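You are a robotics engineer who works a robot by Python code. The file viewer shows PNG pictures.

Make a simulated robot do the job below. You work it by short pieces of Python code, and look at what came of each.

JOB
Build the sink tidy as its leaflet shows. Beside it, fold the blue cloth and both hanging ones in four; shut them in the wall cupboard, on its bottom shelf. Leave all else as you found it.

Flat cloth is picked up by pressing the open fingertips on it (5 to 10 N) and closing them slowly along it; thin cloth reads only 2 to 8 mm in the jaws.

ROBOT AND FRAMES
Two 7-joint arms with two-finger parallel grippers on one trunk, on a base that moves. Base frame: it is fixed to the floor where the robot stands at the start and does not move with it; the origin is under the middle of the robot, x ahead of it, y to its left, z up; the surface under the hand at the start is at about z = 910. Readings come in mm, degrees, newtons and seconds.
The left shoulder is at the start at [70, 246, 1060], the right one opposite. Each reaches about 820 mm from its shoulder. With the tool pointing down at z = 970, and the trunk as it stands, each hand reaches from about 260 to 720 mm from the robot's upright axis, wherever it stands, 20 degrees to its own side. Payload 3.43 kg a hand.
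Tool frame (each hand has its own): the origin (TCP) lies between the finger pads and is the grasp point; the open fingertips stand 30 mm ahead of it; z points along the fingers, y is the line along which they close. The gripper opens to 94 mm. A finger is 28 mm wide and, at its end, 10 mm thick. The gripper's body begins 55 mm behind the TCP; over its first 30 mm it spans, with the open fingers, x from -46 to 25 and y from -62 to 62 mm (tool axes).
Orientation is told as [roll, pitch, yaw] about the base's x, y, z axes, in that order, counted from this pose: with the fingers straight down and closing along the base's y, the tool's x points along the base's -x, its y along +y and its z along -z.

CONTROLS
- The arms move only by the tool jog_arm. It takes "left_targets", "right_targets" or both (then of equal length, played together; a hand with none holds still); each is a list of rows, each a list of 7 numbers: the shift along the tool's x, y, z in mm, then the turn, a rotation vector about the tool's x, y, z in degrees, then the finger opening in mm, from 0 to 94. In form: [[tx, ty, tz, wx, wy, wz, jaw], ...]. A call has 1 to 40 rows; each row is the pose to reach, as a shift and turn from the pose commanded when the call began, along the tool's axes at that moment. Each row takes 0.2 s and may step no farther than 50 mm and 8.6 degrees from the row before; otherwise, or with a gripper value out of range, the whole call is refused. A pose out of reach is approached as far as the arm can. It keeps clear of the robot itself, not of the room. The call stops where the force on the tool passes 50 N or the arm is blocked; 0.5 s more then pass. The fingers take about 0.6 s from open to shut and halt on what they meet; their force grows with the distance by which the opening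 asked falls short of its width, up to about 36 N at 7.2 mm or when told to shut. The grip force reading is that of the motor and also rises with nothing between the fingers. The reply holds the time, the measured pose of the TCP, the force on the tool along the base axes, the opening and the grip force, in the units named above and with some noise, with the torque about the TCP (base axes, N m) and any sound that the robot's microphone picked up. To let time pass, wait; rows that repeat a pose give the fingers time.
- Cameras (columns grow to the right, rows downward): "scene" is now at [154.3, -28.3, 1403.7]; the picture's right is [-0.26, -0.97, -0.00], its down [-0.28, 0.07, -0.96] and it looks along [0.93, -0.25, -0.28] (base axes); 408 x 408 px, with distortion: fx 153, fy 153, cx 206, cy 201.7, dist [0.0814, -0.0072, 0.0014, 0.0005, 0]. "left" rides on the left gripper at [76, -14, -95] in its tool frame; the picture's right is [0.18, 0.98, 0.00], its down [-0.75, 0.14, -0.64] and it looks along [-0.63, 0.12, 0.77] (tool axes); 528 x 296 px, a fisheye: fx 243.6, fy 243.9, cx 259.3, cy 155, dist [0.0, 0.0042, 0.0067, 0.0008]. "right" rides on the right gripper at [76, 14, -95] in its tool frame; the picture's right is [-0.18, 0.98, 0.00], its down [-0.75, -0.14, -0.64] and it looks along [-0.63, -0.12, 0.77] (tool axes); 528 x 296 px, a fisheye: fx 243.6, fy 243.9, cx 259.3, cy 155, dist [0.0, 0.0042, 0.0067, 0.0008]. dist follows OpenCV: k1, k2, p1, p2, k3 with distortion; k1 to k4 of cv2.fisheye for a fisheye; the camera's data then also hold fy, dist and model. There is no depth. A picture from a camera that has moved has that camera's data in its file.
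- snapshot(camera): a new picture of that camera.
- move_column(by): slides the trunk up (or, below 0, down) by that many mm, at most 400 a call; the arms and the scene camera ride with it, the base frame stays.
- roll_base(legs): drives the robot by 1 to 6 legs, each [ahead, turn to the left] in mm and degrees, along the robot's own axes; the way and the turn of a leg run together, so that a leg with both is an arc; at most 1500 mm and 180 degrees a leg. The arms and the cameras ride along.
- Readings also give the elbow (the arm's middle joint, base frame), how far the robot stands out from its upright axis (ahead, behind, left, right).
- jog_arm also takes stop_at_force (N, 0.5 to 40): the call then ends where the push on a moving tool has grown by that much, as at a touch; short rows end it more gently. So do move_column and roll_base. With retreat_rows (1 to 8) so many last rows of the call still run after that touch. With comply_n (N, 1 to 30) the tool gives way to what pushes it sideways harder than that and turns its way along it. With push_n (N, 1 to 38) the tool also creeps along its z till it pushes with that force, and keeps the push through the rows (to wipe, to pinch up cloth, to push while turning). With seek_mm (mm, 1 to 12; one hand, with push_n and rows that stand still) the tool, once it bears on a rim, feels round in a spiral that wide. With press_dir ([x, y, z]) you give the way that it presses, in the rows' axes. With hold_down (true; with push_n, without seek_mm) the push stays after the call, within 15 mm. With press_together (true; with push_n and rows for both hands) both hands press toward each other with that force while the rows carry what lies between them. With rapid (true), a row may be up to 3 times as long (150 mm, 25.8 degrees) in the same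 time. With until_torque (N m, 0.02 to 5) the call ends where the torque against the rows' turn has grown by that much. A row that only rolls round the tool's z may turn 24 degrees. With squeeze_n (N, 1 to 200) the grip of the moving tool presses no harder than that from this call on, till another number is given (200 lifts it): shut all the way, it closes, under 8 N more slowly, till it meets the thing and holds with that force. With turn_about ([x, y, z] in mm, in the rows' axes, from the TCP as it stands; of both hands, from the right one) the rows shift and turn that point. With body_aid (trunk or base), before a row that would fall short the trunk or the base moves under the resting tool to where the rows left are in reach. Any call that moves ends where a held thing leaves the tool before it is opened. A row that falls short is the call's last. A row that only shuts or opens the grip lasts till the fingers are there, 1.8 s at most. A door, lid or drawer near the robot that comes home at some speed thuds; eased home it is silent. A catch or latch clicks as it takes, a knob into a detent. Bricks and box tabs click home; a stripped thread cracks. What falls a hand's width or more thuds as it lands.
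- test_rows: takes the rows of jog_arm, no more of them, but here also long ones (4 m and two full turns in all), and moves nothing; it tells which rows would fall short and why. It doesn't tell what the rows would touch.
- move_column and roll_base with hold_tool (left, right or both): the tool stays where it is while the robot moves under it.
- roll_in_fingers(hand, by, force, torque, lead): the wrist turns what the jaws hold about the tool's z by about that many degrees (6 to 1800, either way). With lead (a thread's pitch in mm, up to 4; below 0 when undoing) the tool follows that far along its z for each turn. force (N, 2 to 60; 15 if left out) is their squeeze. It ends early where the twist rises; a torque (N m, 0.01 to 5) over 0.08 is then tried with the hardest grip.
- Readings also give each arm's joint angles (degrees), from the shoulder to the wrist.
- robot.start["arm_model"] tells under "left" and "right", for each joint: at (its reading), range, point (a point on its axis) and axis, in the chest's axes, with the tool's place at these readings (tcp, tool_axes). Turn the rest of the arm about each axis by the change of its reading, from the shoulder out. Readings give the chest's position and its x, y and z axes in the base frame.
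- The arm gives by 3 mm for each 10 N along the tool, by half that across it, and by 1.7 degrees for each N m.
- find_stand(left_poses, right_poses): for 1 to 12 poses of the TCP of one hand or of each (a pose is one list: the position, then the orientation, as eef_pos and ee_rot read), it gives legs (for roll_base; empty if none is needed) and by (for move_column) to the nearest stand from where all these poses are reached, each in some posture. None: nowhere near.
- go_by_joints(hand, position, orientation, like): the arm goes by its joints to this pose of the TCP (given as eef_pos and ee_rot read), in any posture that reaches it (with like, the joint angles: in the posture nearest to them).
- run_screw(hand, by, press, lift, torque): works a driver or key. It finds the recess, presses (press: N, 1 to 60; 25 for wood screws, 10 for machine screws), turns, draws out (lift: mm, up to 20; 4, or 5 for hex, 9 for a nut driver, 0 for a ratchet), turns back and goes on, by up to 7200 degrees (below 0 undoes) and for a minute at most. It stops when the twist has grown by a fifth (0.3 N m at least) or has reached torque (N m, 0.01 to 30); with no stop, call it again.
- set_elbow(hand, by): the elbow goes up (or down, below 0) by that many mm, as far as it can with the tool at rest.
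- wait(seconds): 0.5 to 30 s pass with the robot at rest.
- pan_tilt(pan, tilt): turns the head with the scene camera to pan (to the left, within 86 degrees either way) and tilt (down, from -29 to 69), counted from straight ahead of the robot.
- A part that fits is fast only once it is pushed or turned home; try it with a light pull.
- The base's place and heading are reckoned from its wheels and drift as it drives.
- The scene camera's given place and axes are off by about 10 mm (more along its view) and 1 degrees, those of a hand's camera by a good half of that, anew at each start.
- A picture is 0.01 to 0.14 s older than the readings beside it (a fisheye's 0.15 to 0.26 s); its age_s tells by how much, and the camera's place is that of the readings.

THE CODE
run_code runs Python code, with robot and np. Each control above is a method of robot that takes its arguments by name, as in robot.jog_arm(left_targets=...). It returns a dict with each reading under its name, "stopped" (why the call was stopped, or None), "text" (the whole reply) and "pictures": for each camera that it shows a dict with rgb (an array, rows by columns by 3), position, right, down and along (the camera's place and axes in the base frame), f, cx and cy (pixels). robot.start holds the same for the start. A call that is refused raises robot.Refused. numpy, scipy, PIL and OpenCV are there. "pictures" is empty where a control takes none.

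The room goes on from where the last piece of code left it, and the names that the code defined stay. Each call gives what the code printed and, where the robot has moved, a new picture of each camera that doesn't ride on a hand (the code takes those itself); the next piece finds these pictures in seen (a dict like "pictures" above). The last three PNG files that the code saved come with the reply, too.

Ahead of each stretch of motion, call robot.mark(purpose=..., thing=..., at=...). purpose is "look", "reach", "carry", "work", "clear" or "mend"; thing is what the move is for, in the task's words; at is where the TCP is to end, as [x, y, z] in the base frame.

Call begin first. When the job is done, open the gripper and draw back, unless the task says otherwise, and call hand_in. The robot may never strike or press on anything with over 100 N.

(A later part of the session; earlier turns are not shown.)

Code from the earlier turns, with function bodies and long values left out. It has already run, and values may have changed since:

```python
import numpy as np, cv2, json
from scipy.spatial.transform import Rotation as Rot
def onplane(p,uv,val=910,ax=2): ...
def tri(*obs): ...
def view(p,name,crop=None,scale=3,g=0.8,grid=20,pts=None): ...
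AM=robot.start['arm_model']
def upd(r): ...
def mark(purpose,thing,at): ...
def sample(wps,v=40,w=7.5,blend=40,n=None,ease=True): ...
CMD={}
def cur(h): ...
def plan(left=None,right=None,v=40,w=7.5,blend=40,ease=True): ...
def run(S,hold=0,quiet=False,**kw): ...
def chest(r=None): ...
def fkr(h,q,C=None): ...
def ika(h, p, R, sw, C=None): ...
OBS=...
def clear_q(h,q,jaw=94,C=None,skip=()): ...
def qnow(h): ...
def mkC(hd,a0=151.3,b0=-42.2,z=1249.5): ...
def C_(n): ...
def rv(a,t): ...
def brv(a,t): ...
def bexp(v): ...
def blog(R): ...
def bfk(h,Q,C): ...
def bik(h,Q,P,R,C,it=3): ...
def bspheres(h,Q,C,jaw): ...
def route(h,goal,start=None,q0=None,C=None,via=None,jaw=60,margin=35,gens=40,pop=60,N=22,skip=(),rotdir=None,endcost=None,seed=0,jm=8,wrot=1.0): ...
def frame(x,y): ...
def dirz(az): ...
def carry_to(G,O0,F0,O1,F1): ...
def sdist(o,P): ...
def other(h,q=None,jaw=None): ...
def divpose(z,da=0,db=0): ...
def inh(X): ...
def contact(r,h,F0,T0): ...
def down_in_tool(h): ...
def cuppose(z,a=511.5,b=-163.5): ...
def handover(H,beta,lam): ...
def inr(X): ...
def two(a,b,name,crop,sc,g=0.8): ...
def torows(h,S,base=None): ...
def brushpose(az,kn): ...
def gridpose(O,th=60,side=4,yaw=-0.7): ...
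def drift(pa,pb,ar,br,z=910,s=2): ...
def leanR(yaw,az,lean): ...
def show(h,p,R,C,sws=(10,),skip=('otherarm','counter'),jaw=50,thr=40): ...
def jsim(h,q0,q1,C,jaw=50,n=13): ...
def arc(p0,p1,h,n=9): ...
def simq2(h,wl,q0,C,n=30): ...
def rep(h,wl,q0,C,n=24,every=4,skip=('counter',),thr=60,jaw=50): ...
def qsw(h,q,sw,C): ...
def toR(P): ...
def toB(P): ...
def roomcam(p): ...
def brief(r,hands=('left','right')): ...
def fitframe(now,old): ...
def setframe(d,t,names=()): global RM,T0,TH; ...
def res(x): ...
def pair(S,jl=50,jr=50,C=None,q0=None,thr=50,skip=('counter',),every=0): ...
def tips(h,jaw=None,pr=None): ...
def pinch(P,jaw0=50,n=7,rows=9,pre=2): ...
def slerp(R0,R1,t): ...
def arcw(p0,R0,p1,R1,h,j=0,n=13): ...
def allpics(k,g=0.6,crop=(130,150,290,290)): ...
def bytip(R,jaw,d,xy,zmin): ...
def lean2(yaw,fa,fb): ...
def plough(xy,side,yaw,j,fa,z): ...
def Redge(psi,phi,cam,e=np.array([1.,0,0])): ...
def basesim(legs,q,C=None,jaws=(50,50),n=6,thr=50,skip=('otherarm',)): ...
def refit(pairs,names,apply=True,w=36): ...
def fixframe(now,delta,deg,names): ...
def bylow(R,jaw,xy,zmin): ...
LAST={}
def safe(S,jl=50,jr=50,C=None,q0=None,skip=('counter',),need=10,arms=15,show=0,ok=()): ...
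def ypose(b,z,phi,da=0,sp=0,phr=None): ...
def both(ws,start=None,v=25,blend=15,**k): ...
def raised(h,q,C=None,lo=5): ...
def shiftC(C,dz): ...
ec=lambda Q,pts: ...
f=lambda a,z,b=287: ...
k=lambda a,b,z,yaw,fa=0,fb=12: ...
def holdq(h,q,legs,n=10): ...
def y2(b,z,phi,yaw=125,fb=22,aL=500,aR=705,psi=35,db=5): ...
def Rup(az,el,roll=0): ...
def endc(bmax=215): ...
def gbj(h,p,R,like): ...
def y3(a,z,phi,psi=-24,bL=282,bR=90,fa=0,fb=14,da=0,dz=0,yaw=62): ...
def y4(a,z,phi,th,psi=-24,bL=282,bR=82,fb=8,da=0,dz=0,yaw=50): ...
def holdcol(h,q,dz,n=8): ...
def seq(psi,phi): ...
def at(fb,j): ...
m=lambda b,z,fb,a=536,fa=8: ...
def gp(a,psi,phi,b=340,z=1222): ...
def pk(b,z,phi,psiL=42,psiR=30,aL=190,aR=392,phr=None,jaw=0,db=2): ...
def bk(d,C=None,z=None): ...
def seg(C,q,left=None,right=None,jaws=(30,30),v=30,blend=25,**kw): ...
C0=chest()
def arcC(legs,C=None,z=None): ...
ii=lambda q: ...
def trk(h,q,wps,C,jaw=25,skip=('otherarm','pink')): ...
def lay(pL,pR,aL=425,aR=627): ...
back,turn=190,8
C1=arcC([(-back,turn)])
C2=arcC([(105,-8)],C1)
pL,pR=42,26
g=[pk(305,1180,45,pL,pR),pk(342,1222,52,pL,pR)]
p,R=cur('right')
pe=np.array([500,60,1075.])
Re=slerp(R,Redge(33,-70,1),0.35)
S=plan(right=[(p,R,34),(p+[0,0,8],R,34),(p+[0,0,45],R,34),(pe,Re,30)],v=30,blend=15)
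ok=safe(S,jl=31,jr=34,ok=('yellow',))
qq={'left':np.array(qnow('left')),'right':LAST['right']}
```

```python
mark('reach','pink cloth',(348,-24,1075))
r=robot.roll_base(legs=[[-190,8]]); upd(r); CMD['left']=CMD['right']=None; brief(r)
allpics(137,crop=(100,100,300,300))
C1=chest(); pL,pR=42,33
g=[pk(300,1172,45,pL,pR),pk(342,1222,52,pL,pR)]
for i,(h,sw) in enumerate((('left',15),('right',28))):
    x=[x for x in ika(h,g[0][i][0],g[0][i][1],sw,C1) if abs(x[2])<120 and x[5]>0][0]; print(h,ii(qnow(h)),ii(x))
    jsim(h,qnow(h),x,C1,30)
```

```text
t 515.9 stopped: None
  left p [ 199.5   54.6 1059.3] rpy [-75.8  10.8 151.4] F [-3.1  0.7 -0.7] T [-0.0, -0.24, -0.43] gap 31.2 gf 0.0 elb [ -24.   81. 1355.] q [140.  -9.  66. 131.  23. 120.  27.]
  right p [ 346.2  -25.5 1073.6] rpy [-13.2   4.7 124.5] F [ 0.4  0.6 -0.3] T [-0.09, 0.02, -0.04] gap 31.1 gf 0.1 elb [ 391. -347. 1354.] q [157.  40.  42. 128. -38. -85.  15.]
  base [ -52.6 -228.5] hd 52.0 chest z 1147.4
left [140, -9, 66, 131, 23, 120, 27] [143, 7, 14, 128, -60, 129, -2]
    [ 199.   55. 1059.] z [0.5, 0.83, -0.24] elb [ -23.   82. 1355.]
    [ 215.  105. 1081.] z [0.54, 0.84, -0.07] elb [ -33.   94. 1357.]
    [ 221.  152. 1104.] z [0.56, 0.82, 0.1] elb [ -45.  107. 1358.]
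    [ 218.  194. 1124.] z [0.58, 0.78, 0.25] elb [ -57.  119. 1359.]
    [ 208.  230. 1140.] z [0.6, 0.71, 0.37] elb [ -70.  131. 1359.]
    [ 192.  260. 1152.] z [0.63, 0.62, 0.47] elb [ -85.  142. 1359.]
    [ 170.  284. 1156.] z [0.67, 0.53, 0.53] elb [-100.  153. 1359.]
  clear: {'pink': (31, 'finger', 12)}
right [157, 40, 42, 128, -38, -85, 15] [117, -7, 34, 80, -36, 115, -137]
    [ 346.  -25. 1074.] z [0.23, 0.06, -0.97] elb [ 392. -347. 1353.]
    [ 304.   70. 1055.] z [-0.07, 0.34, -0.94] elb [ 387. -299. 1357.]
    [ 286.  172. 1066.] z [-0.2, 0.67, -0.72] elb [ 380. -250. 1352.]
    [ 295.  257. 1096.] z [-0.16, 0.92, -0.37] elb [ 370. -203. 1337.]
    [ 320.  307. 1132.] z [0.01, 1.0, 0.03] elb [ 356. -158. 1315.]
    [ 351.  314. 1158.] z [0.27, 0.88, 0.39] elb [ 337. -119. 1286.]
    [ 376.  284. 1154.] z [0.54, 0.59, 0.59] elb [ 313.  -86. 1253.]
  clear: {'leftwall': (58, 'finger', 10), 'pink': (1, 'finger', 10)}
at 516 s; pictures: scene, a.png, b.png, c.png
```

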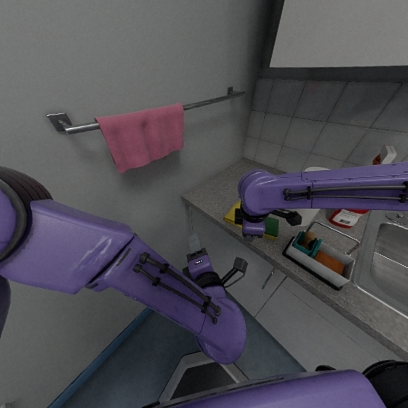

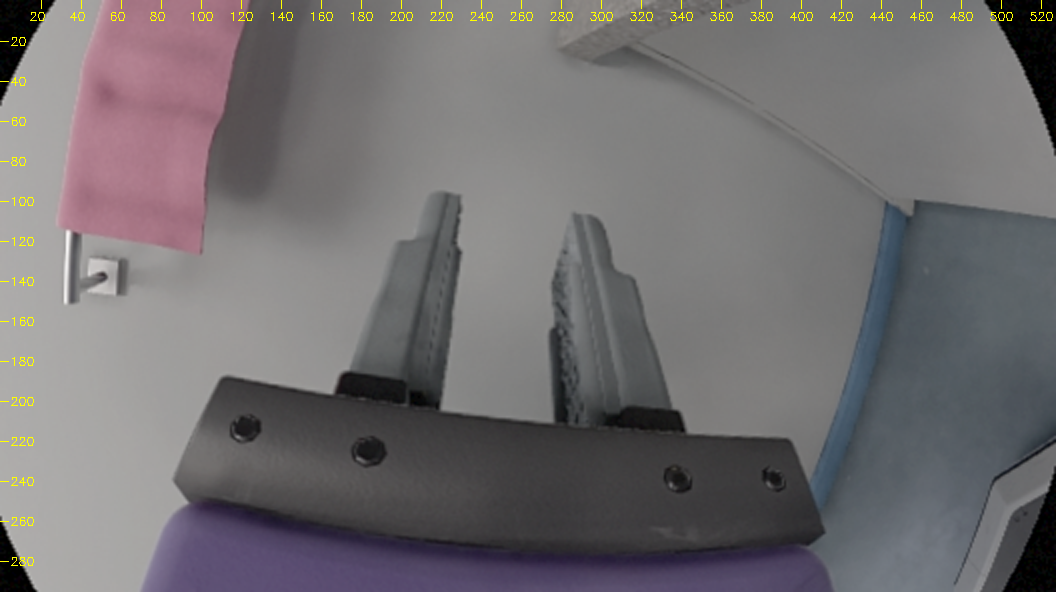

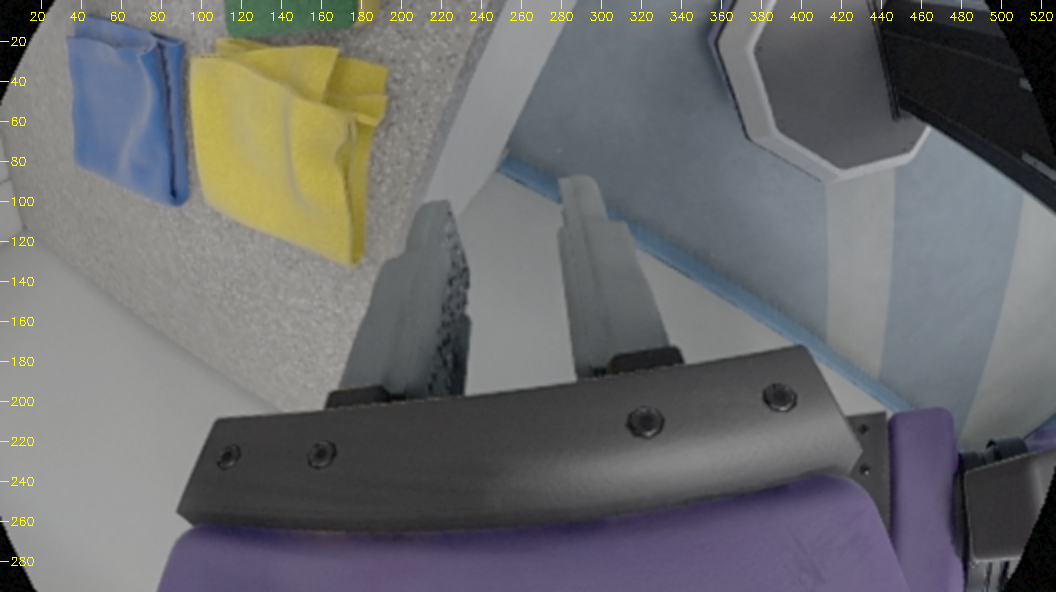

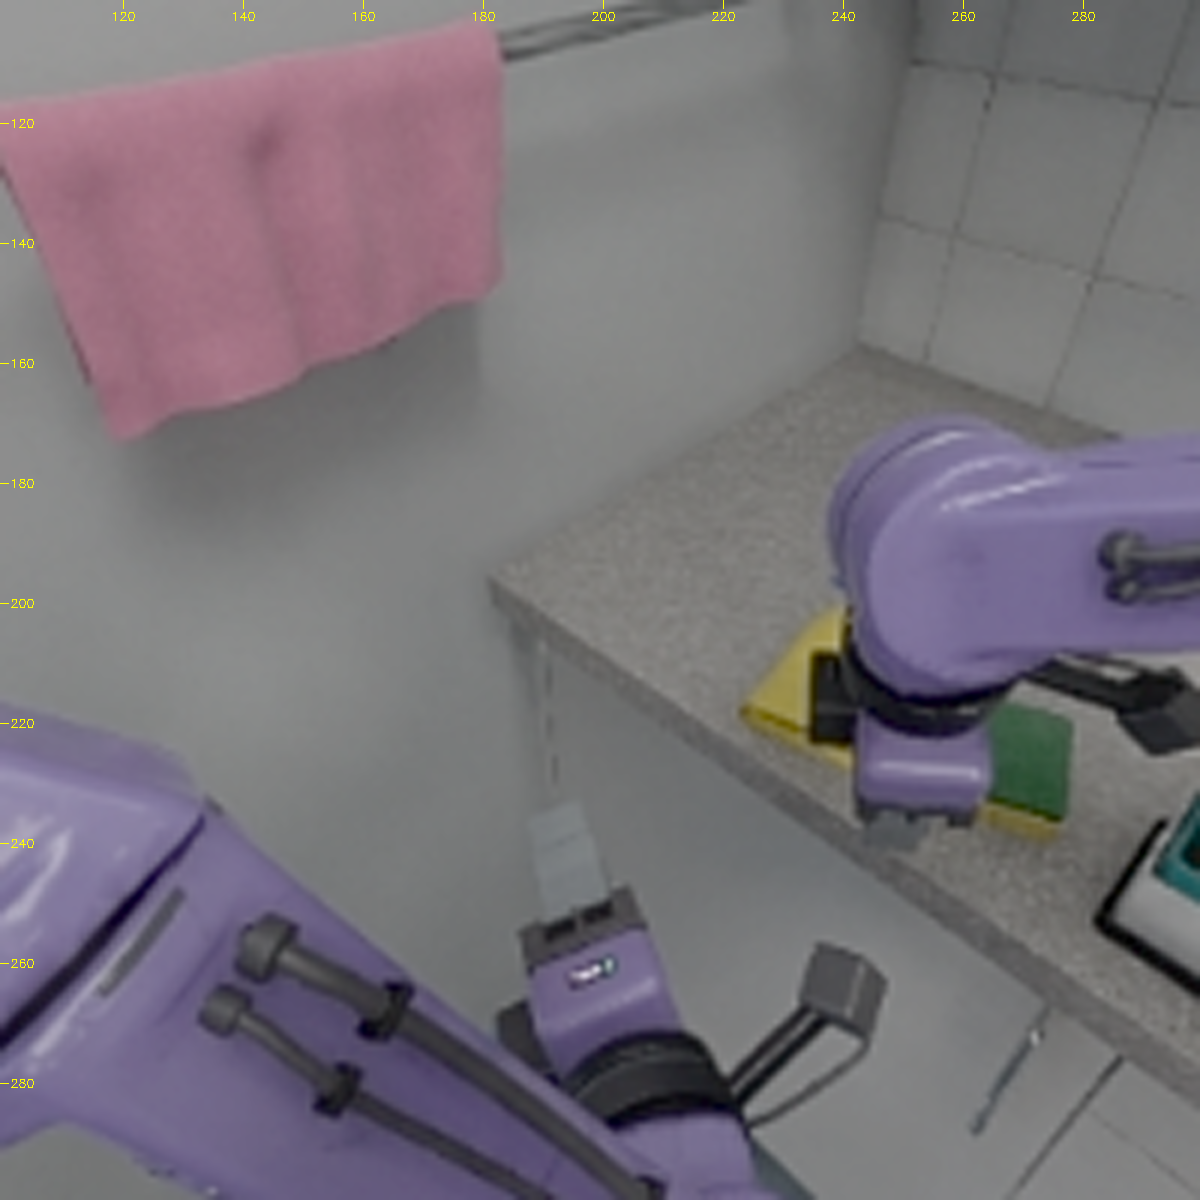

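```python
gL=pk(300,1172,45,pL,pR)[0]; gR=pk(272,1150,42,pL,pR)[1]
xL=[x for x in ika('left',gL[0],gL[1],15,C1) if abs(x[2])<120 and x[5]>0][0]
xR=[x for x in ika('right',gR[0],gR[1],28,C1) if abs(x[2])<120 and x[5]>0][0]
other('right'); jsim('left',qnow('left'),xL,C1,30)
other('left',xL); jsim('right',qnow('right'),xR,C1,30); OBS.pop('otherarm')
```

```text
    [ 199.   55. 1059.] z [0.5, 0.83, -0.24] elb [ -23.   82. 1355.]
    [ 215.  105. 1081.] z [0.54, 0.84, -0.07] elb [ -33.   94. 1357.]
    [ 221.  152. 1104.] z [0.56, 0.82, 0.1] elb [ -45.  107. 1358.]
    [ 218.  194. 1124.] z [0.58, 0.78, 0.25] elb [ -57.  119. 1359.]
    [ 208.  230. 1140.] z [0.6, 0.71, 0.37] elb [ -70.  131. 1359.]
    [ 192.  260. 1152.] z [0.63, 0.62, 0.47] elb [ -85.  142. 1359.]
    [ 170.  284. 1156.] z [0.67, 0.53, 0.53] elb [-100.  153. 1359.]
  clear: {'pink': (31, 'finger', 12), 'otherarm': (9, 'cam', 2)}
    [ 346.  -25. 1074.] z [0.23, 0.06, -0.97] elb [ 392. -347. 1353.]
    [ 299.   65. 1052.] z [-0.08, 0.34, -0.94] elb [ 388. -302. 1357.]
    [ 276.  160. 1060.] z [-0.22, 0.66, -0.71] elb [ 382. -256. 1352.]
    [ 282.  239. 1087.] z [-0.19, 0.91, -0.37] elb [ 373. -211. 1339.]
    [ 309.  284. 1120.] z [-0.01, 1.0, 0.03] elb [ 361. -168. 1319.]
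    [ 344.  288. 1141.] z [0.25, 0.89, 0.37] elb [ 344. -130. 1293.]
    [ 376.  255. 1133.] z [0.54, 0.62, 0.56] elb [ 323.  -97. 1262.]
  clear: {'pink': (27, 'finger', 10), 'otherarm': (45, 'grip', 6)}
at 516 s; pictures: none, as the robot has not moved
```

```python
mark('reach','pink cloth',gL[0]); r=gbj('left',gL[0],gL[1],xL)
if not r['stopped']:
    mark('reach','pink cloth',gR[0]); r=gbj('right',gR[0],gR[1],xR)
allpics(138,crop=(80,80,240,240))
```

```text
t 518.2 stopped: None
  left p [ 169.6  284.1 1156.1] rpy [-126.6  -28.4  147.6] F [-2.9  1.1 -0.6] T [0.09, -0.02, -0.32] gap 31.2 gf 0.0 elb [-100.  152. 1359.] q [143.   7.  14. 128. -60. 129.  -2.]
  base [ -52.6 -228.5] hd 52.0 chest z 1146.8
Traceback (most recent call last):
  File "code304", line 3, in <module>
    mark('reach','pink cloth',gR[0]); r=gbj('right',gR[0],gR[1],xR)
                                        ~~~^^^^^^^^^^^^^^^^^^^^^^^^
  File "code256", line 2, in gbj
    r=robot.go_by_joints(hand=h,position=[float(x) for x in toB(p)],orientation=[float(x) for x in R2rpy(RM@R)],like=[float(x) for x in like]); upd(r); CMD[h]=None; brief(r,(h,)); return r
Refused: it found no way there; nothing moved
at 518 s; pictures: scene
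```

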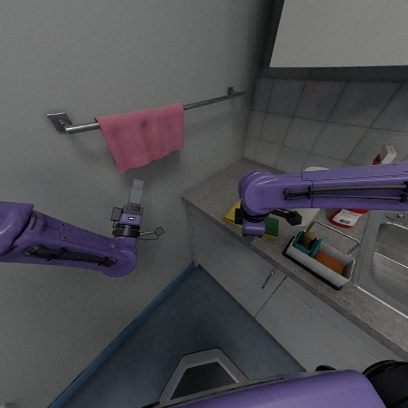

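```python
other('left')
for tgt,ph,sw in [((425,235,1120),25,35)]:
    R=Redge(33,ph,1); p=np.array(tgt)-30*R[:,2]
    x=[x for x in ika('right',p,R,sw,chest()) if abs(x[2])<120 and x[5]>0][0]; print(ii(x))
    jsim('right',qnow('right'),x,chest(),30)
OBS.pop('otherarm')
try:
    mark('reach','pink cloth',p); r=gbj('right',p,R,x)
except robot.Refused as e: print('refused',e)
```

```text
[123, 11, 34, 106, -38, 106, -144]
    [ 346.  -26. 1074.] z [0.23, 0.06, -0.97] elb [ 391. -348. 1353.]
    [ 294.   47. 1049.] z [-0.09, 0.32, -0.94] elb [ 392. -314. 1353.]
    [ 266.  124. 1054.] z [-0.26, 0.61, -0.75] elb [ 392. -281. 1348.]
    [ 270.  191. 1075.] z [-0.25, 0.86, -0.45] elb [ 391. -247. 1338.]
    [ 304.  233. 1100.] z [-0.07, 0.99, -0.12] elb [ 388. -214. 1324.]
    [ 356.  240. 1115.] z [0.22, 0.96, 0.17] elb [ 383. -183. 1306.]
    [ 409.  212. 1109.] z [0.54, 0.76, 0.35] elb [ 376. -154. 1284.]
  clear: {'otherarm': (54, 'finger', 5)}
refused it found no way there; nothing moved
at 518 s; pictures: scene
```

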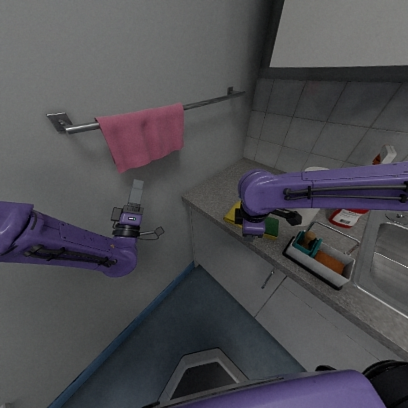

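```python
h='right'
def tr(h,wps,v=30):
    S=plan(**{h:wps},v=v); s=S[h]
    if len(s)>40: s=[s[i] for i in np.linspace(0,len(s)-1,40).round().astype(int)]
    return robot.test_rows(**{h+'_targets':torows(h,s)})['text']
g1=pk(342,1222,52,pL,pR,jaw=30)[1]
print(tr(h,[(p,R,30),(gR[0],gR[1],30),g1]))
# camera-to-forearm distance for the candidate postures
def camfore(h,q,C=None):
    P,R,pts,_=fkr(h,q,C or chest()); c=P+R@np.array([76,14 if h=='right' else -14,-95.]); return round(min(np.linalg.norm(c-(pts[3]*(1-t)+pts[5]*t)) for t in np.linspace(0,1,20)))
for qq in [[123,11,34,106,-38,106,-144],[117,-7,34,80,-36,115,-137],qnow('right')]: print(camfore('right',np.array(qq,float)))
print(camfore('left',qnow('left')))
```

```text
every row is in reach
122
122
113
122
at 518 s; pictures: scene
```

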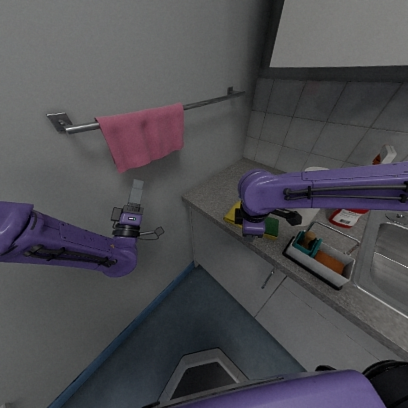

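```python
def jrows(h,q1,jaw,C=None,q0=None,v=35,w=7.5):
    C=C or chest(); q0=np.array(qnow(h) if q0 is None else q0,float); F=lambda t:fkr(h,q0+(np.array(q1)-q0)*t,C)[:2]
    ts=np.linspace(0,1,200); PR=[F(t) for t in ts]
    d=np.r_[0,np.cumsum([max(np.linalg.norm(b[0]-a[0])/v,np.degrees(np.linalg.norm(Rot.from_matrix(b[1]@a[1].T).as_rotvec()))/w) for a,b in zip(PR,PR[1:])])]
    n=int(np.ceil(d[-1])); return [PR[min(199,np.searchsorted(d,d[-1]*i/n-1e-9))]+(jaw,) for i in range(1,n+1)]
S={'right':jrows('right',xR,30)}
ok=safe(S,31,30,skip=(),show=4)
if ok:
    mark('reach','pink cloth',gR[0]); r=run(S)
    allpics(138,crop=(80,80,240,240))
```

```text
3 [ 292.   82. 1051.] [136, 42, 55, 120, -51, -58, -2] elb [ 431. -299. 1303.]
    7 [ 275.  185. 1066.] [125, 37, 59, 113, -80, -26, -7] elb [ 439. -257. 1274.]
    11 [ 290.  260. 1100.] [97, 37, 82, 106, -150, -27, 29] elb [ 458. -226. 1172.]
    15 [ 323.  290. 1131.] [36, 6, 147, 99, -164, -30, -39] elb [ 314. -186.  927.]
    19 [ 360.  275. 1142.] [35, 6, 147, 87, -141, 12, -99] elb [ 314. -190.  924.]
right 22 rows, end q [29, -4, 146, 89, -110, 42, -162] elb [ 261. -178.  908.] err 0.382 {'counter': (20, 'upper', 14), 'pink': (24, 'finger', 17), 'tidy': (0, 'upper', 13), 'brush': (21, 'upper', 13)}
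  arms apart 45 at 10
   every row is in reach
at 518 s; pictures: scene
```

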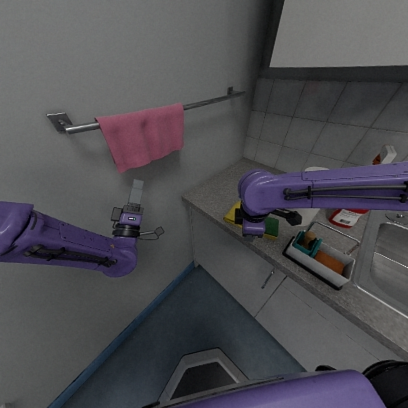

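```python
q0=np.array(qnow('right')); done=False
for f in (0.85,0.7,0.58):
    x=q0+(xR-q0)*f; P,R=fkr('right',x,chest())[:2]; print(f,ii(x),np.round(P))
    try:
        mark('reach','pink cloth',P); r=gbj('right',P,R,x); done=True; break
    except robot.Refused as e: print('refused',e)
```

```text
0.85 [124, 3, 35, 95, -39, 90, -117] [ 347.  285. 1142.]
refused it found no way there; nothing moved
0.7 [130, 9, 36, 101, -39, 59, -94] [ 315.  287. 1126.]
t 521.7 stopped: None
  right p [ 315.1  286.9 1125.4] rpy [ -96.6  -29.  -178.7] F [-4.2 -2.3  1.7] T [-0.22, 0.1, -0.56] gap 31.1 gf 0.0 elb [ 360. -162. 1313.] q [130.  10.  36. 101. -39.  58. -94.]
  base [ -52.6 -228.5] hd 52.0 chest z 1147.1
at 522 s; pictures: scene
```

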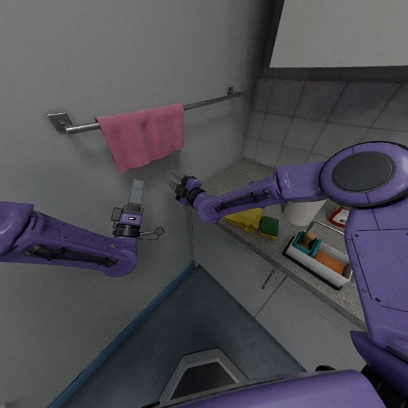

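```python
gR=pk(300,1172,45,pL,pR,jaw=30)[1]
S=plan(right=[gR],v=30)
if safe(S,31,30,skip=()):
    mark('reach','pink cloth',gR[0]); r=run(S)
    allpics(138,crop=(80,80,240,240))
```

```text
right 9 rows, end q [119, -12, 29, 80, -28, 114, -131] elb [ 289.  -81. 1263.] err 0.000 {'pink': (29, 'finger', 4)}
  arms apart 39 at 7
   every row is in reach
t 524.0 stopped: None
  right p [ 375.4  284.7 1154.7] rpy [-130.2  -22.6  155.6] F [-4.2 -2.   2.6] T [-0.3, 0.49, -0.19] gap 31.1 gf 0.1 elb [ 288.  -80. 1264.] q [ 120.  -12.   28.   80.  -28.  114. -131.]
  base [ -52.6 -228.5] hd 52.0 chest z 1147.9
at 524 s; pictures: scene, a.png, b.png, c.png
```

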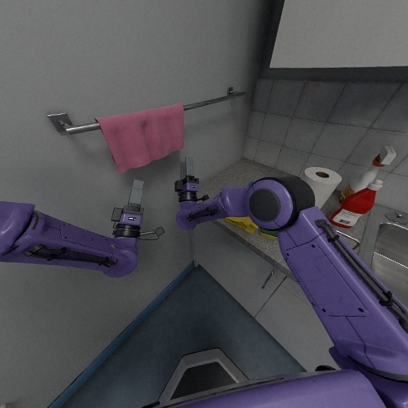

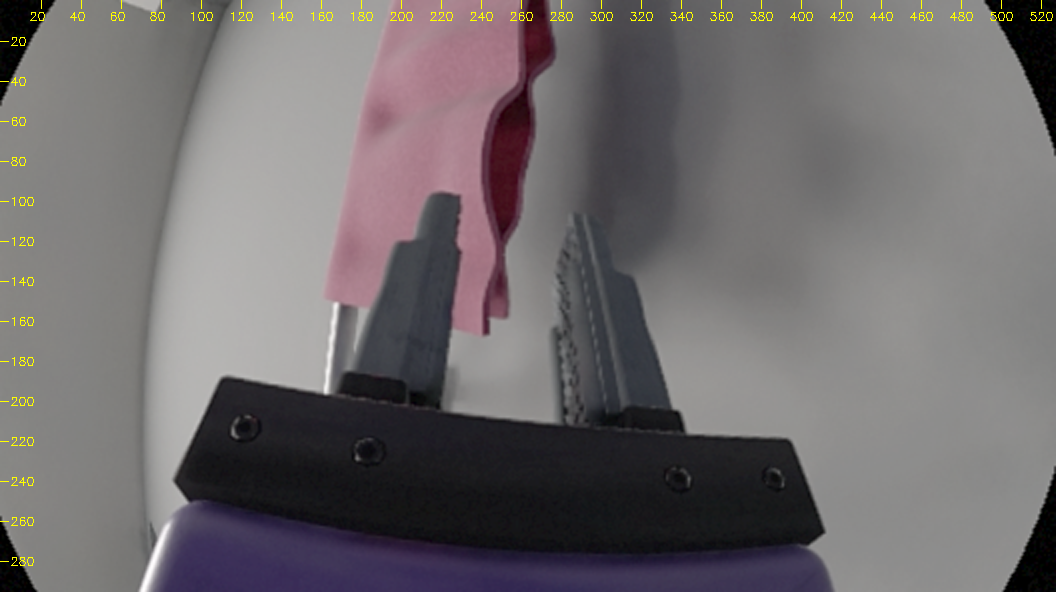

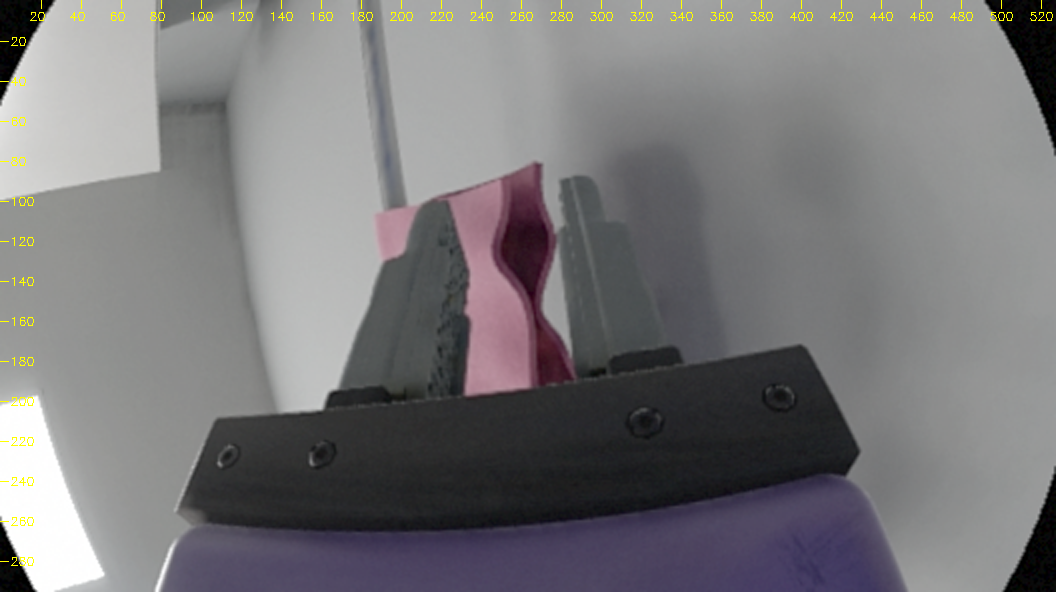

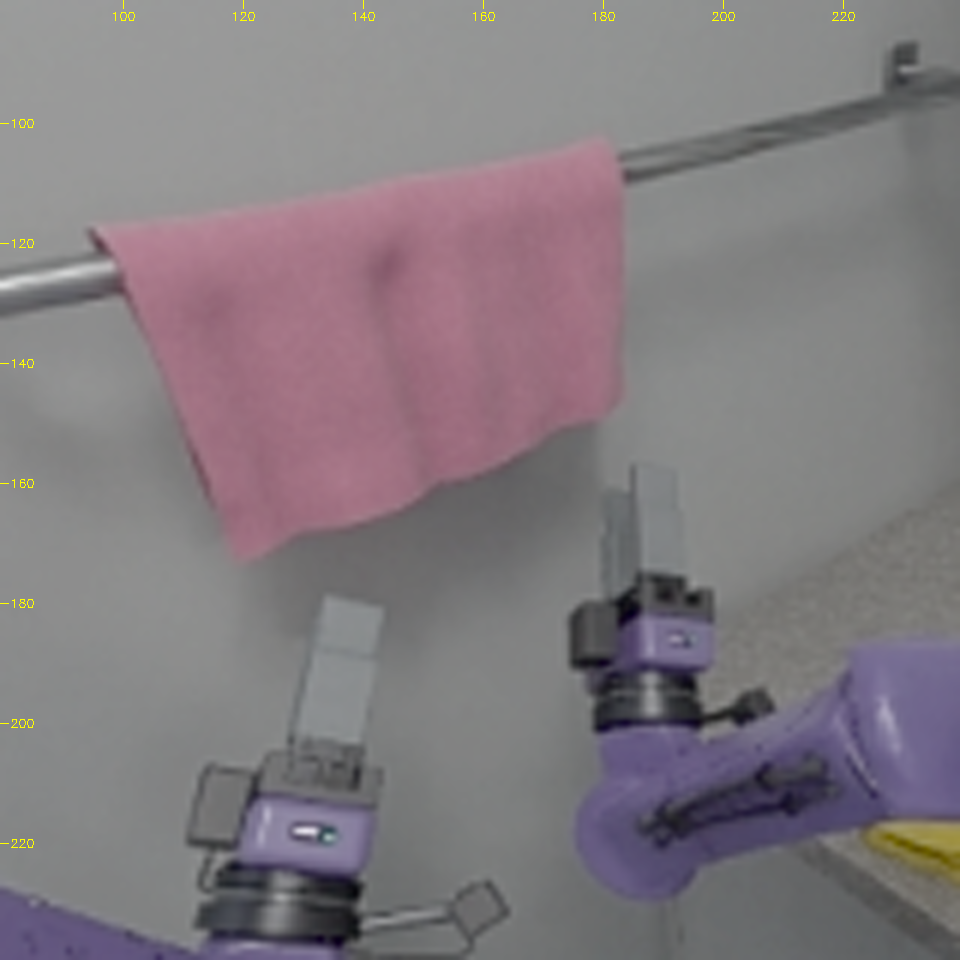

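```python
L,Rr_,Sc=C_('l138'),C_('r138'),C_('s138')
view(L,'a.png',crop=(200,0,310,180),scale=6,g=0.7)
view(Rr_,'b.png',crop=(215,65,315,200),scale=8,g=0.7)
print('near corner front',tri((L,(243.5,166.5)),(C_('l137'),(100.5,126)),(Sc,(119.5,173))))
print('far corner front',tri((Rr_,(251,89.5)),(Sc,(183,146)),(C_('l136'),(83,81))))
print('far corner back',tri((Rr_,(270,80.5)),(C_('l136'),(88,80.5))))
```

```text
near corner front (array([ 162.3,  335.4, 1204.7]), [[2.0, -2.4], [-1.8, -0.9], [-0.7, 1.1]])
far corner front (array([ 414.1,  334.7, 1211.1]), [[2.0, -1.5], [0.0, 0.5], [-2.4, -0.1]])
far corner back (array([ 418.8,  350.7, 1206.8]), [[0.1, 0.7], [0.2, -0.5]])
at 524 s; pictures: a.png, b.png
```

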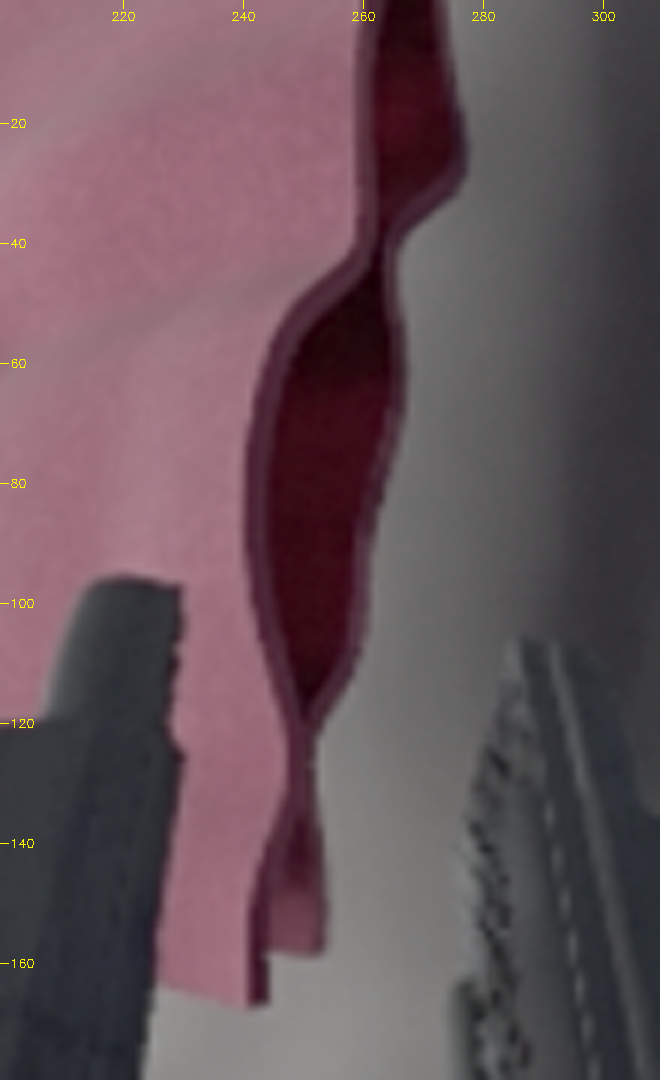

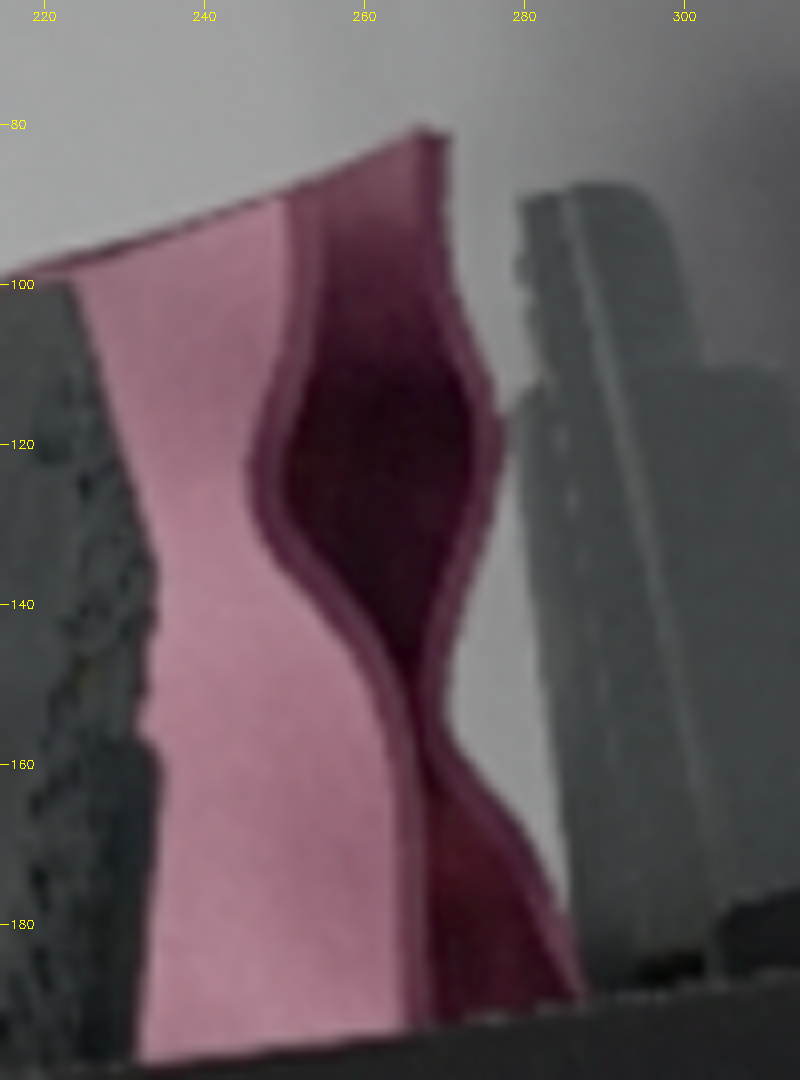

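```python
print('R front'); 
for uv in [(252,90),(252,100),(250,112),(247.5,123),(250,133),(258,143),(264,155),(266,175),(266,190)]: print(uv,np.round(onplane(Rr_,uv,1207)[0],1))
print('R back')
for uv in [(269,81),(269,98),(274,110),(276,120),(272,136),(268,152),(279,169),(286,188)]: print(uv,np.round(onplane(Rr_,uv,1208)[0],1),np.round(onplane(Rr_,uv,1213)[0],1))
print('L front')
for uv in [(242.5,166),(242.5,150),(248,132),(249,120),(244,105),(242,85),(244,62),(250,49),(260,41),(261,20),(261,2)]: print(uv,np.round(onplane(L,uv,1205)[0],1))
print('L back')
for uv in [(253,158),(251,135),(251,121),(258,110),(260,88),(266,63),(264,42),(276,26),(273,3)]: print(uv,np.round(onplane(L,uv,1208)[0],1),np.round(onplane(L,uv,1214)[0],1))
print(tri((L,(262,41)),(Sc,(150,161.5))))
print(L['position'] if 'position' in L else L.keys())
for h in ('left','right'):
    p,R=cur(h); print(h,np.round(p),np.round(R,2).tolist())
```

```text
R front
(252, 90) [ 411.6  330.  1207. ]
(252, 100) [ 403.6  328.4 1207. ]
(250, 112) [ 394.4  324.6 1207. ]
(247.5, 123) [ 386.3  320.6 1207. ]
(250, 133) [ 378.5  321.4 1207. ]
(258, 143) [ 369.8  327.6 1207. ]
(264, 155) [ 359.5  331.7 1207. ]
(266, 175) [ 343.5  330.5 1207. ]
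(266, 190) [ 331.6  328.1 1207. ]
R back
(269, 81) [ 419.3  350.6 1208. ] [ 420.5  355.3 1213. ]
(269, 98) [ 404.6  347.4 1208. ] [ 405.4  352.  1213. ]
(274, 110) [ 394.2  350.9 1208. ] [ 394.6  355.6 1213. ]
(276, 120) [ 385.6  351.3 1208. ] [ 385.7  356.1 1213. ]
(272, 136) [ 373.   344.1 1208. ] [ 372.7  348.6 1213. ]
(268, 152) [ 360.9  337.1 1208. ] [ 360.2  341.4 1213. ]
(279, 169) [ 344.7  346.3 1208. ] [ 343.4  350.8 1213. ]
(286, 188) [ 326.5  351.2 1208. ] [ 324.7  355.9 1213. ]
L front
(242.5, 166) [ 160.6  332.5 1205. ]
(242.5, 150) [ 173.  330. 1205.]
(248, 132) [ 187.9  333.6 1205. ]
(249, 120) [ 197.5  332.8 1205. ]
(244, 105) [ 207.7  324.5 1205. ]
(242, 85) [ 222.5  318.9 1205. ]
(244, 62) [ 241.5  317.  1205. ]
(250, 49) [ 255.4  321.3 1205. ]
(260, 41) [ 268.7  332.  1205. ]
(261, 20) [ 289.7  329.  1205. ]
(261, 2) [ 308.3  325.  1205. ]
L back
(253, 158) [ 168.2  347.8 1208. ] [ 168.4  355.1 1214. ]
(251, 135) [ 186.7  341.2 1208. ] [ 187.8  348.2 1214. ]
(251, 121) [ 198.1  338.8 1208. ] [ 199.7  345.7 1214. ]
(258, 110) [ 209.3  345.8 1208. ] [ 211.4  353.1 1214. ]
(260, 88) [ 228.8  344.5 1208. ] [ 231.8  351.6 1214. ]
(266, 63) [ 254.4  347.9 1208. ] [ 258.6  355.2 1214. ]
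(264, 42) [ 273.  341. 1208.] [ 278.1  347.9 1214. ]
(276, 26) [ 299.6  355.3 1208. ] [ 305.8  363.  1214. ]
(273, 3) [ 322.8  345.7 1208. ] [ 330.1  352.9 1214. ]
(array([ 268.7,  334.9, 1204.9]), [[0.1, 1.4], [0.4, -0.0]])
[ 163.7  188.8 1077.3]
left [ 170.  284. 1156.] [[0.74, -0.0, 0.67], [-0.47, 0.71, 0.53], [-0.48, -0.71, 0.52]]
right [ 375.  285. 1155.] [[0.84, -0.0, 0.54], [-0.38, 0.71, 0.59], [-0.38, -0.71, 0.6]]
at 524 s; pictures: none, as the robot has not moved
```

```python
def pg(dL,dR,aL,aR,phi=60,jaw=24,bL=314,bR=319.5,zL=1205,zR=1208):
    f=np.array([0,np.cos(np.radians(phi)),np.sin(np.radians(phi))]); RL,RR=Redge(42,phi,1),Redge(33,phi,1)
    return (np.array([aL,bL,zL])+dL*f-30*RL[:,2],RL,jaw),(np.array([aR,bR,zR])+dR*f-30*RR[:,2],RR,jaw)
w=pg(-6,-4,232,396)
S=both([w],v=18)
ok=safe(S,24,24,skip=(),ok=('pink',),arms=0)
q=dict(LAST)
q2=seg(chest(),q,left=[pg(12,12,228,399)[0],pg(28,28,203,402)[0]],right=[pg(12,12,228,399)[1],pg(28,28,203,402)[1]],jaws=(24,24),skip=())
```

```text
left 5 rows, end q [139, 1, 12, 114, -64, 131, -8] elb [ -66.  145. 1346.] err 0.000 {'pink': (-4, 'finger', 4)}
right 5 rows, end q [111, -17, 27, 61, -30, 119, -128] elb [ 274.  -60. 1222.] err 0.000 {'pink': (-7, 'finger', 4)}
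  arms apart 1 at 4
   every row is in reach
left 4 rows, end q [145, 5, 8, 118, -65, 126, -3] elb [ -98.  141. 1367.] err 0.000 {'pink': (-26, 'finger', 3)}
right 4 rows, end q [111, -16, 30, 55, -29, 111, -127] elb [ 277.  -60. 1221.] err 0.000 {'pink': (-30, 'finger', 3)}
  arms apart 6 at 0
at 524 s; pictures: scene
```

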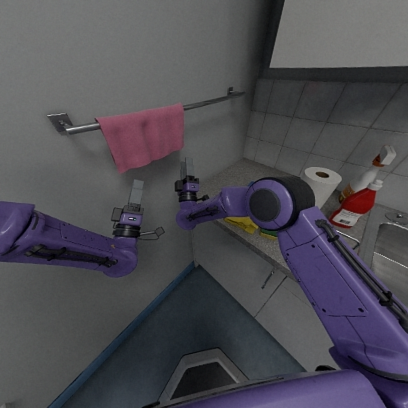

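```python
w=pg(-6,-4,226,406)
S=both([w],v=18)
if safe(S,24,24,skip=(),ok=('pink',),arms=10):
    mark('reach','pink cloth',w[1][0]); r=run(S)
    allpics(139,crop=(80,80,240,240))
```

```text
left 5 rows, end q [139, 1, 11, 115, -65, 132, -9] elb [ -68.  144. 1348.] err 0.000 {'pink': (-4, 'finger', 4)}
right 5 rows, end q [111, -16, 27, 60, -30, 118, -127] elb [ 279.  -61. 1220.] err 0.000 {'pink': (-7, 'finger', 4)}
  arms apart 16 at 4
   every row is in reach
t 525.5 stopped: None
  left p [ 206.2  299.6 1180.6] rpy [-141.9  -35.   155.7] F [-3.3  0.6 -0.1] T [-0.0, 0.11, -0.23] gap 24.2 gf 0.0 elb [ -69.  144. 1348.] q [139.   1.  11. 116. -65. 132.  -8.]
  right p [ 389.3  304.6 1182. ] rpy [-145.2  -28.   161.5] F [-4.9 -1.6  2.7] T [-0.24, 0.6, -0.14] gap 24.1 gf 0.0 elb [ 284.  -63. 1219.] q [ 110.  -15.   29.   60.  -32.  118. -129.]
  base [ -52.6 -228.5] hd 52.0 chest z 1147.2
at 526 s; pictures: scene, a.png, b.png, c.png
```

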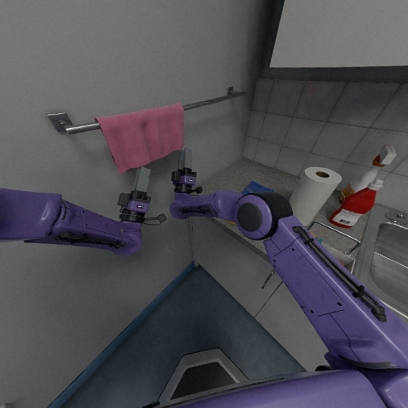

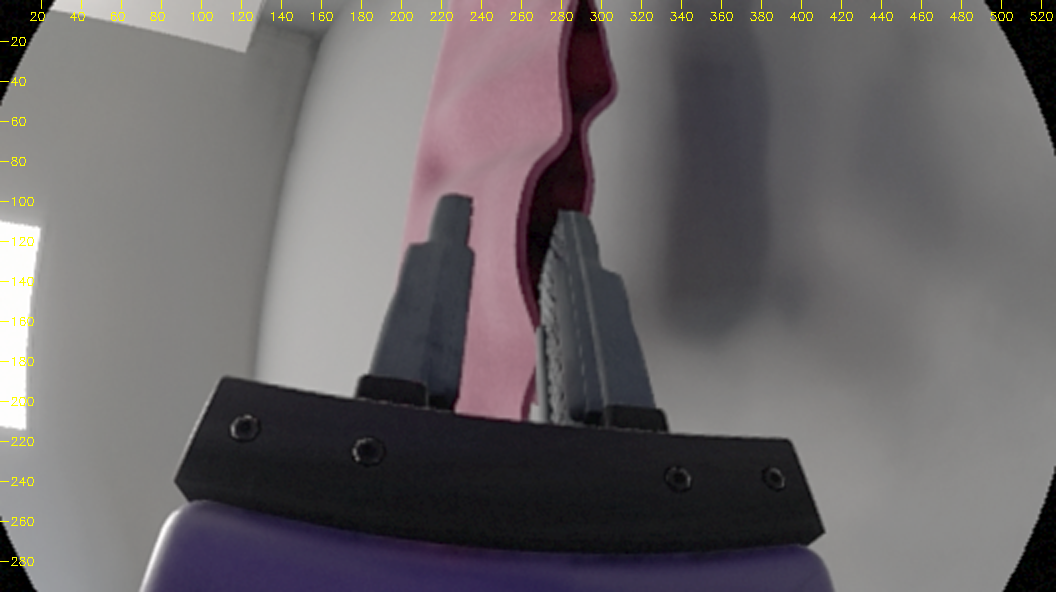

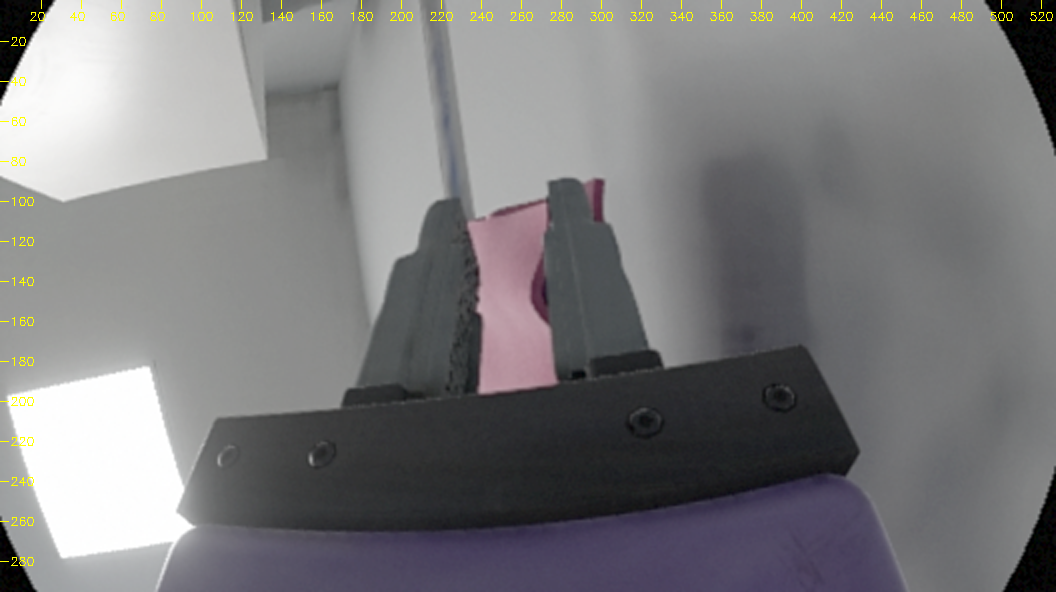

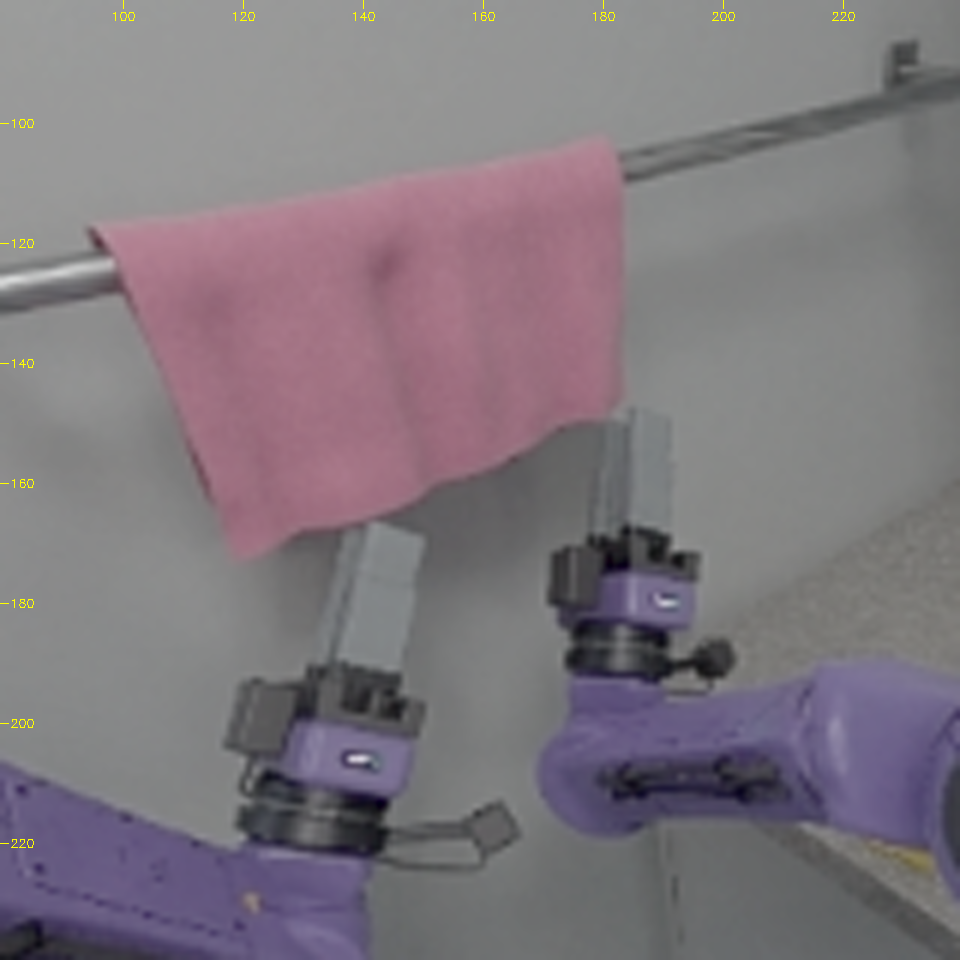

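```python
L2,R2=C_('l139'),C_('r139')
print(tri((R2,(298.5,89.5)),(Rr_,(269,81)),(C_('l136'),(88,80.5))))
print(tri((R2,(267,146)),(Rr_,(247.5,123))))
print(tri((L2,(284,66)),(L,(260.5,40))), tri((L2,(306,43)),(L,(276,26))))
def ytool(h,pic,uv,z):
    p,R=cur(h); X=onplane(pic,uv,z)[0]; return np.round(X).tolist(),round((X-p)@R[:,1],1)
for uv in [(267,146),(271,130),(298.5,92),(297.5,108)]: print('R',uv,ytool('right',R2,uv,1208))
for uv in [(264,92),(260.5,115),(261,140),(267,160),(295,90),(293,105)]: print('L',uv,ytool('left',L2,uv,1205))
for uv in [(252,90),(252,100),(250,112),(247.5,123),(269,81),(269,98),(274,110),(276,120)]: print('R old',uv,ytool('right',Rr_,uv,1208))
for uv in [(244,105),(242,85),(244,62),(258,110),(260,88),(266,63)]: print('L old',uv,ytool('left',L,uv,1205))
```

```text
(array([ 418.3,  351.2, 1207.2]), [[-1.5, -1.1], [1.3, 0.8], [-0.1, -0.1]])
(array([ 384.9,  320.9, 1206.2]), [[-1.5, -2.1], [1.3, 1.7]])
(array([ 272.9,  336. , 1208.3]), [[0.2, 0.3], [-0.1, -0.3]]) (array([ 308.2,  364.6, 1215.8]), [[0.4, 0.8], [-0.3, -0.7]])
R (267, 146) ([383.0, 323.0, 1208.0], np.float64(2.4))
R (271, 130) ([393.0, 327.0, 1208.0], np.float64(6.3))
R (298.5, 92) ([416.0, 352.0, 1208.0], np.float64(28.5))
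R (297.5, 108) ([405.0, 350.0, 1208.0], np.float64(25.9))
L (264, 92) ([247.0, 319.0, 1205.0], np.float64(4.1))
L (260.5, 115) ([231.0, 318.0, 1205.0], np.float64(3.9))
L (261, 140) ([215.0, 322.0, 1205.0], np.float64(6.6))
L (267, 160) ([203.0, 329.0, 1205.0], np.float64(12.8))
L (295, 90) ([257.0, 346.0, 1205.0], np.float64(28.0))
L (293, 105) ([245.0, 346.0, 1205.0], np.float64(27.7))
R old (252, 90) ([412.0, 331.0, 1208.0], np.float64(9.7))
R old (252, 100) ([404.0, 329.0, 1208.0], np.float64(8.3))
R old (250, 112) ([395.0, 325.0, 1208.0], np.float64(4.9))
R old (247.5, 123) ([386.0, 321.0, 1208.0], np.float64(1.4))
R old (269, 81) ([419.0, 351.0, 1208.0], np.float64(26.9))
R old (269, 98) ([405.0, 347.0, 1208.0], np.float64(24.0))
R old (274, 110) ([394.0, 351.0, 1208.0], np.float64(26.9))
R old (276, 120) ([386.0, 351.0, 1208.0], np.float64(27.3))
L old (244, 105) ([208.0, 324.0, 1205.0], np.float64(9.1))
L old (242, 85) ([222.0, 319.0, 1205.0], np.float64(4.3))
L old (244, 62) ([242.0, 317.0, 1205.0], np.float64(2.7))
L old (258, 110) ([208.0, 342.0, 1205.0], np.float64(24.5))
L old (260, 88) ([227.0, 341.0, 1205.0], np.float64(23.3))
L old (266, 63) ([252.0, 344.0, 1205.0], np.float64(26.3))
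at 526 s; pictures: none, as the robot has not moved
```

```python
ws=[pg(2,3,227,397,bL=312),pg(14,14,224,398,bL=312),pg(27,28,203,402,bL=314)]
S=both(ws,v=9,blend=6)
if safe(S,24,24,skip=(),ok=('pink',),arms=0):
    mark('reach','pink cloth',ws[-1][1][0]); r=run(S)
    allpics(140,crop=(80,80,240,240))
```

```text
left 7 rows, end q [145, 5, 8, 118, -65, 127, -3] elb [ -97.  140. 1366.] err 0.000 {'pink': (-25, 'finger', 6)}
right 7 rows, end q [110, -15, 32, 55, -31, 112, -128] elb [ 281.  -61. 1218.] err 0.000 {'pink': (-30, 'finger', 6)}
  arms apart 12 at 1
   every row is in reach
t 527.3 stopped: None
  left p [ 182.8  316.9 1209.2] rpy [-142.1  -35.6  155.8] F [-2.7 -0.  -1.3] T [0.04, -0.06, -0.16] gap 24.2 gf 0.0 elb [ -98.  140. 1367.] q [145.   5.   8. 118. -65. 126.  -2.]
  right p [ 385.3  321.4 1210.6] rpy [-145.4  -28.5  162.1] F [-4.3 -0.6  2.5] T [-0.13, 0.51, -0.18] gap 24.1 gf 0.0 elb [ 288.  -63. 1215.] q [ 109.  -14.   35.   55.  -34.  112. -130.]
  base [ -52.6 -228.5] hd 52.0 chest z 1147.0
at 528 s; pictures: scene, a.png, b.png, c.png
```

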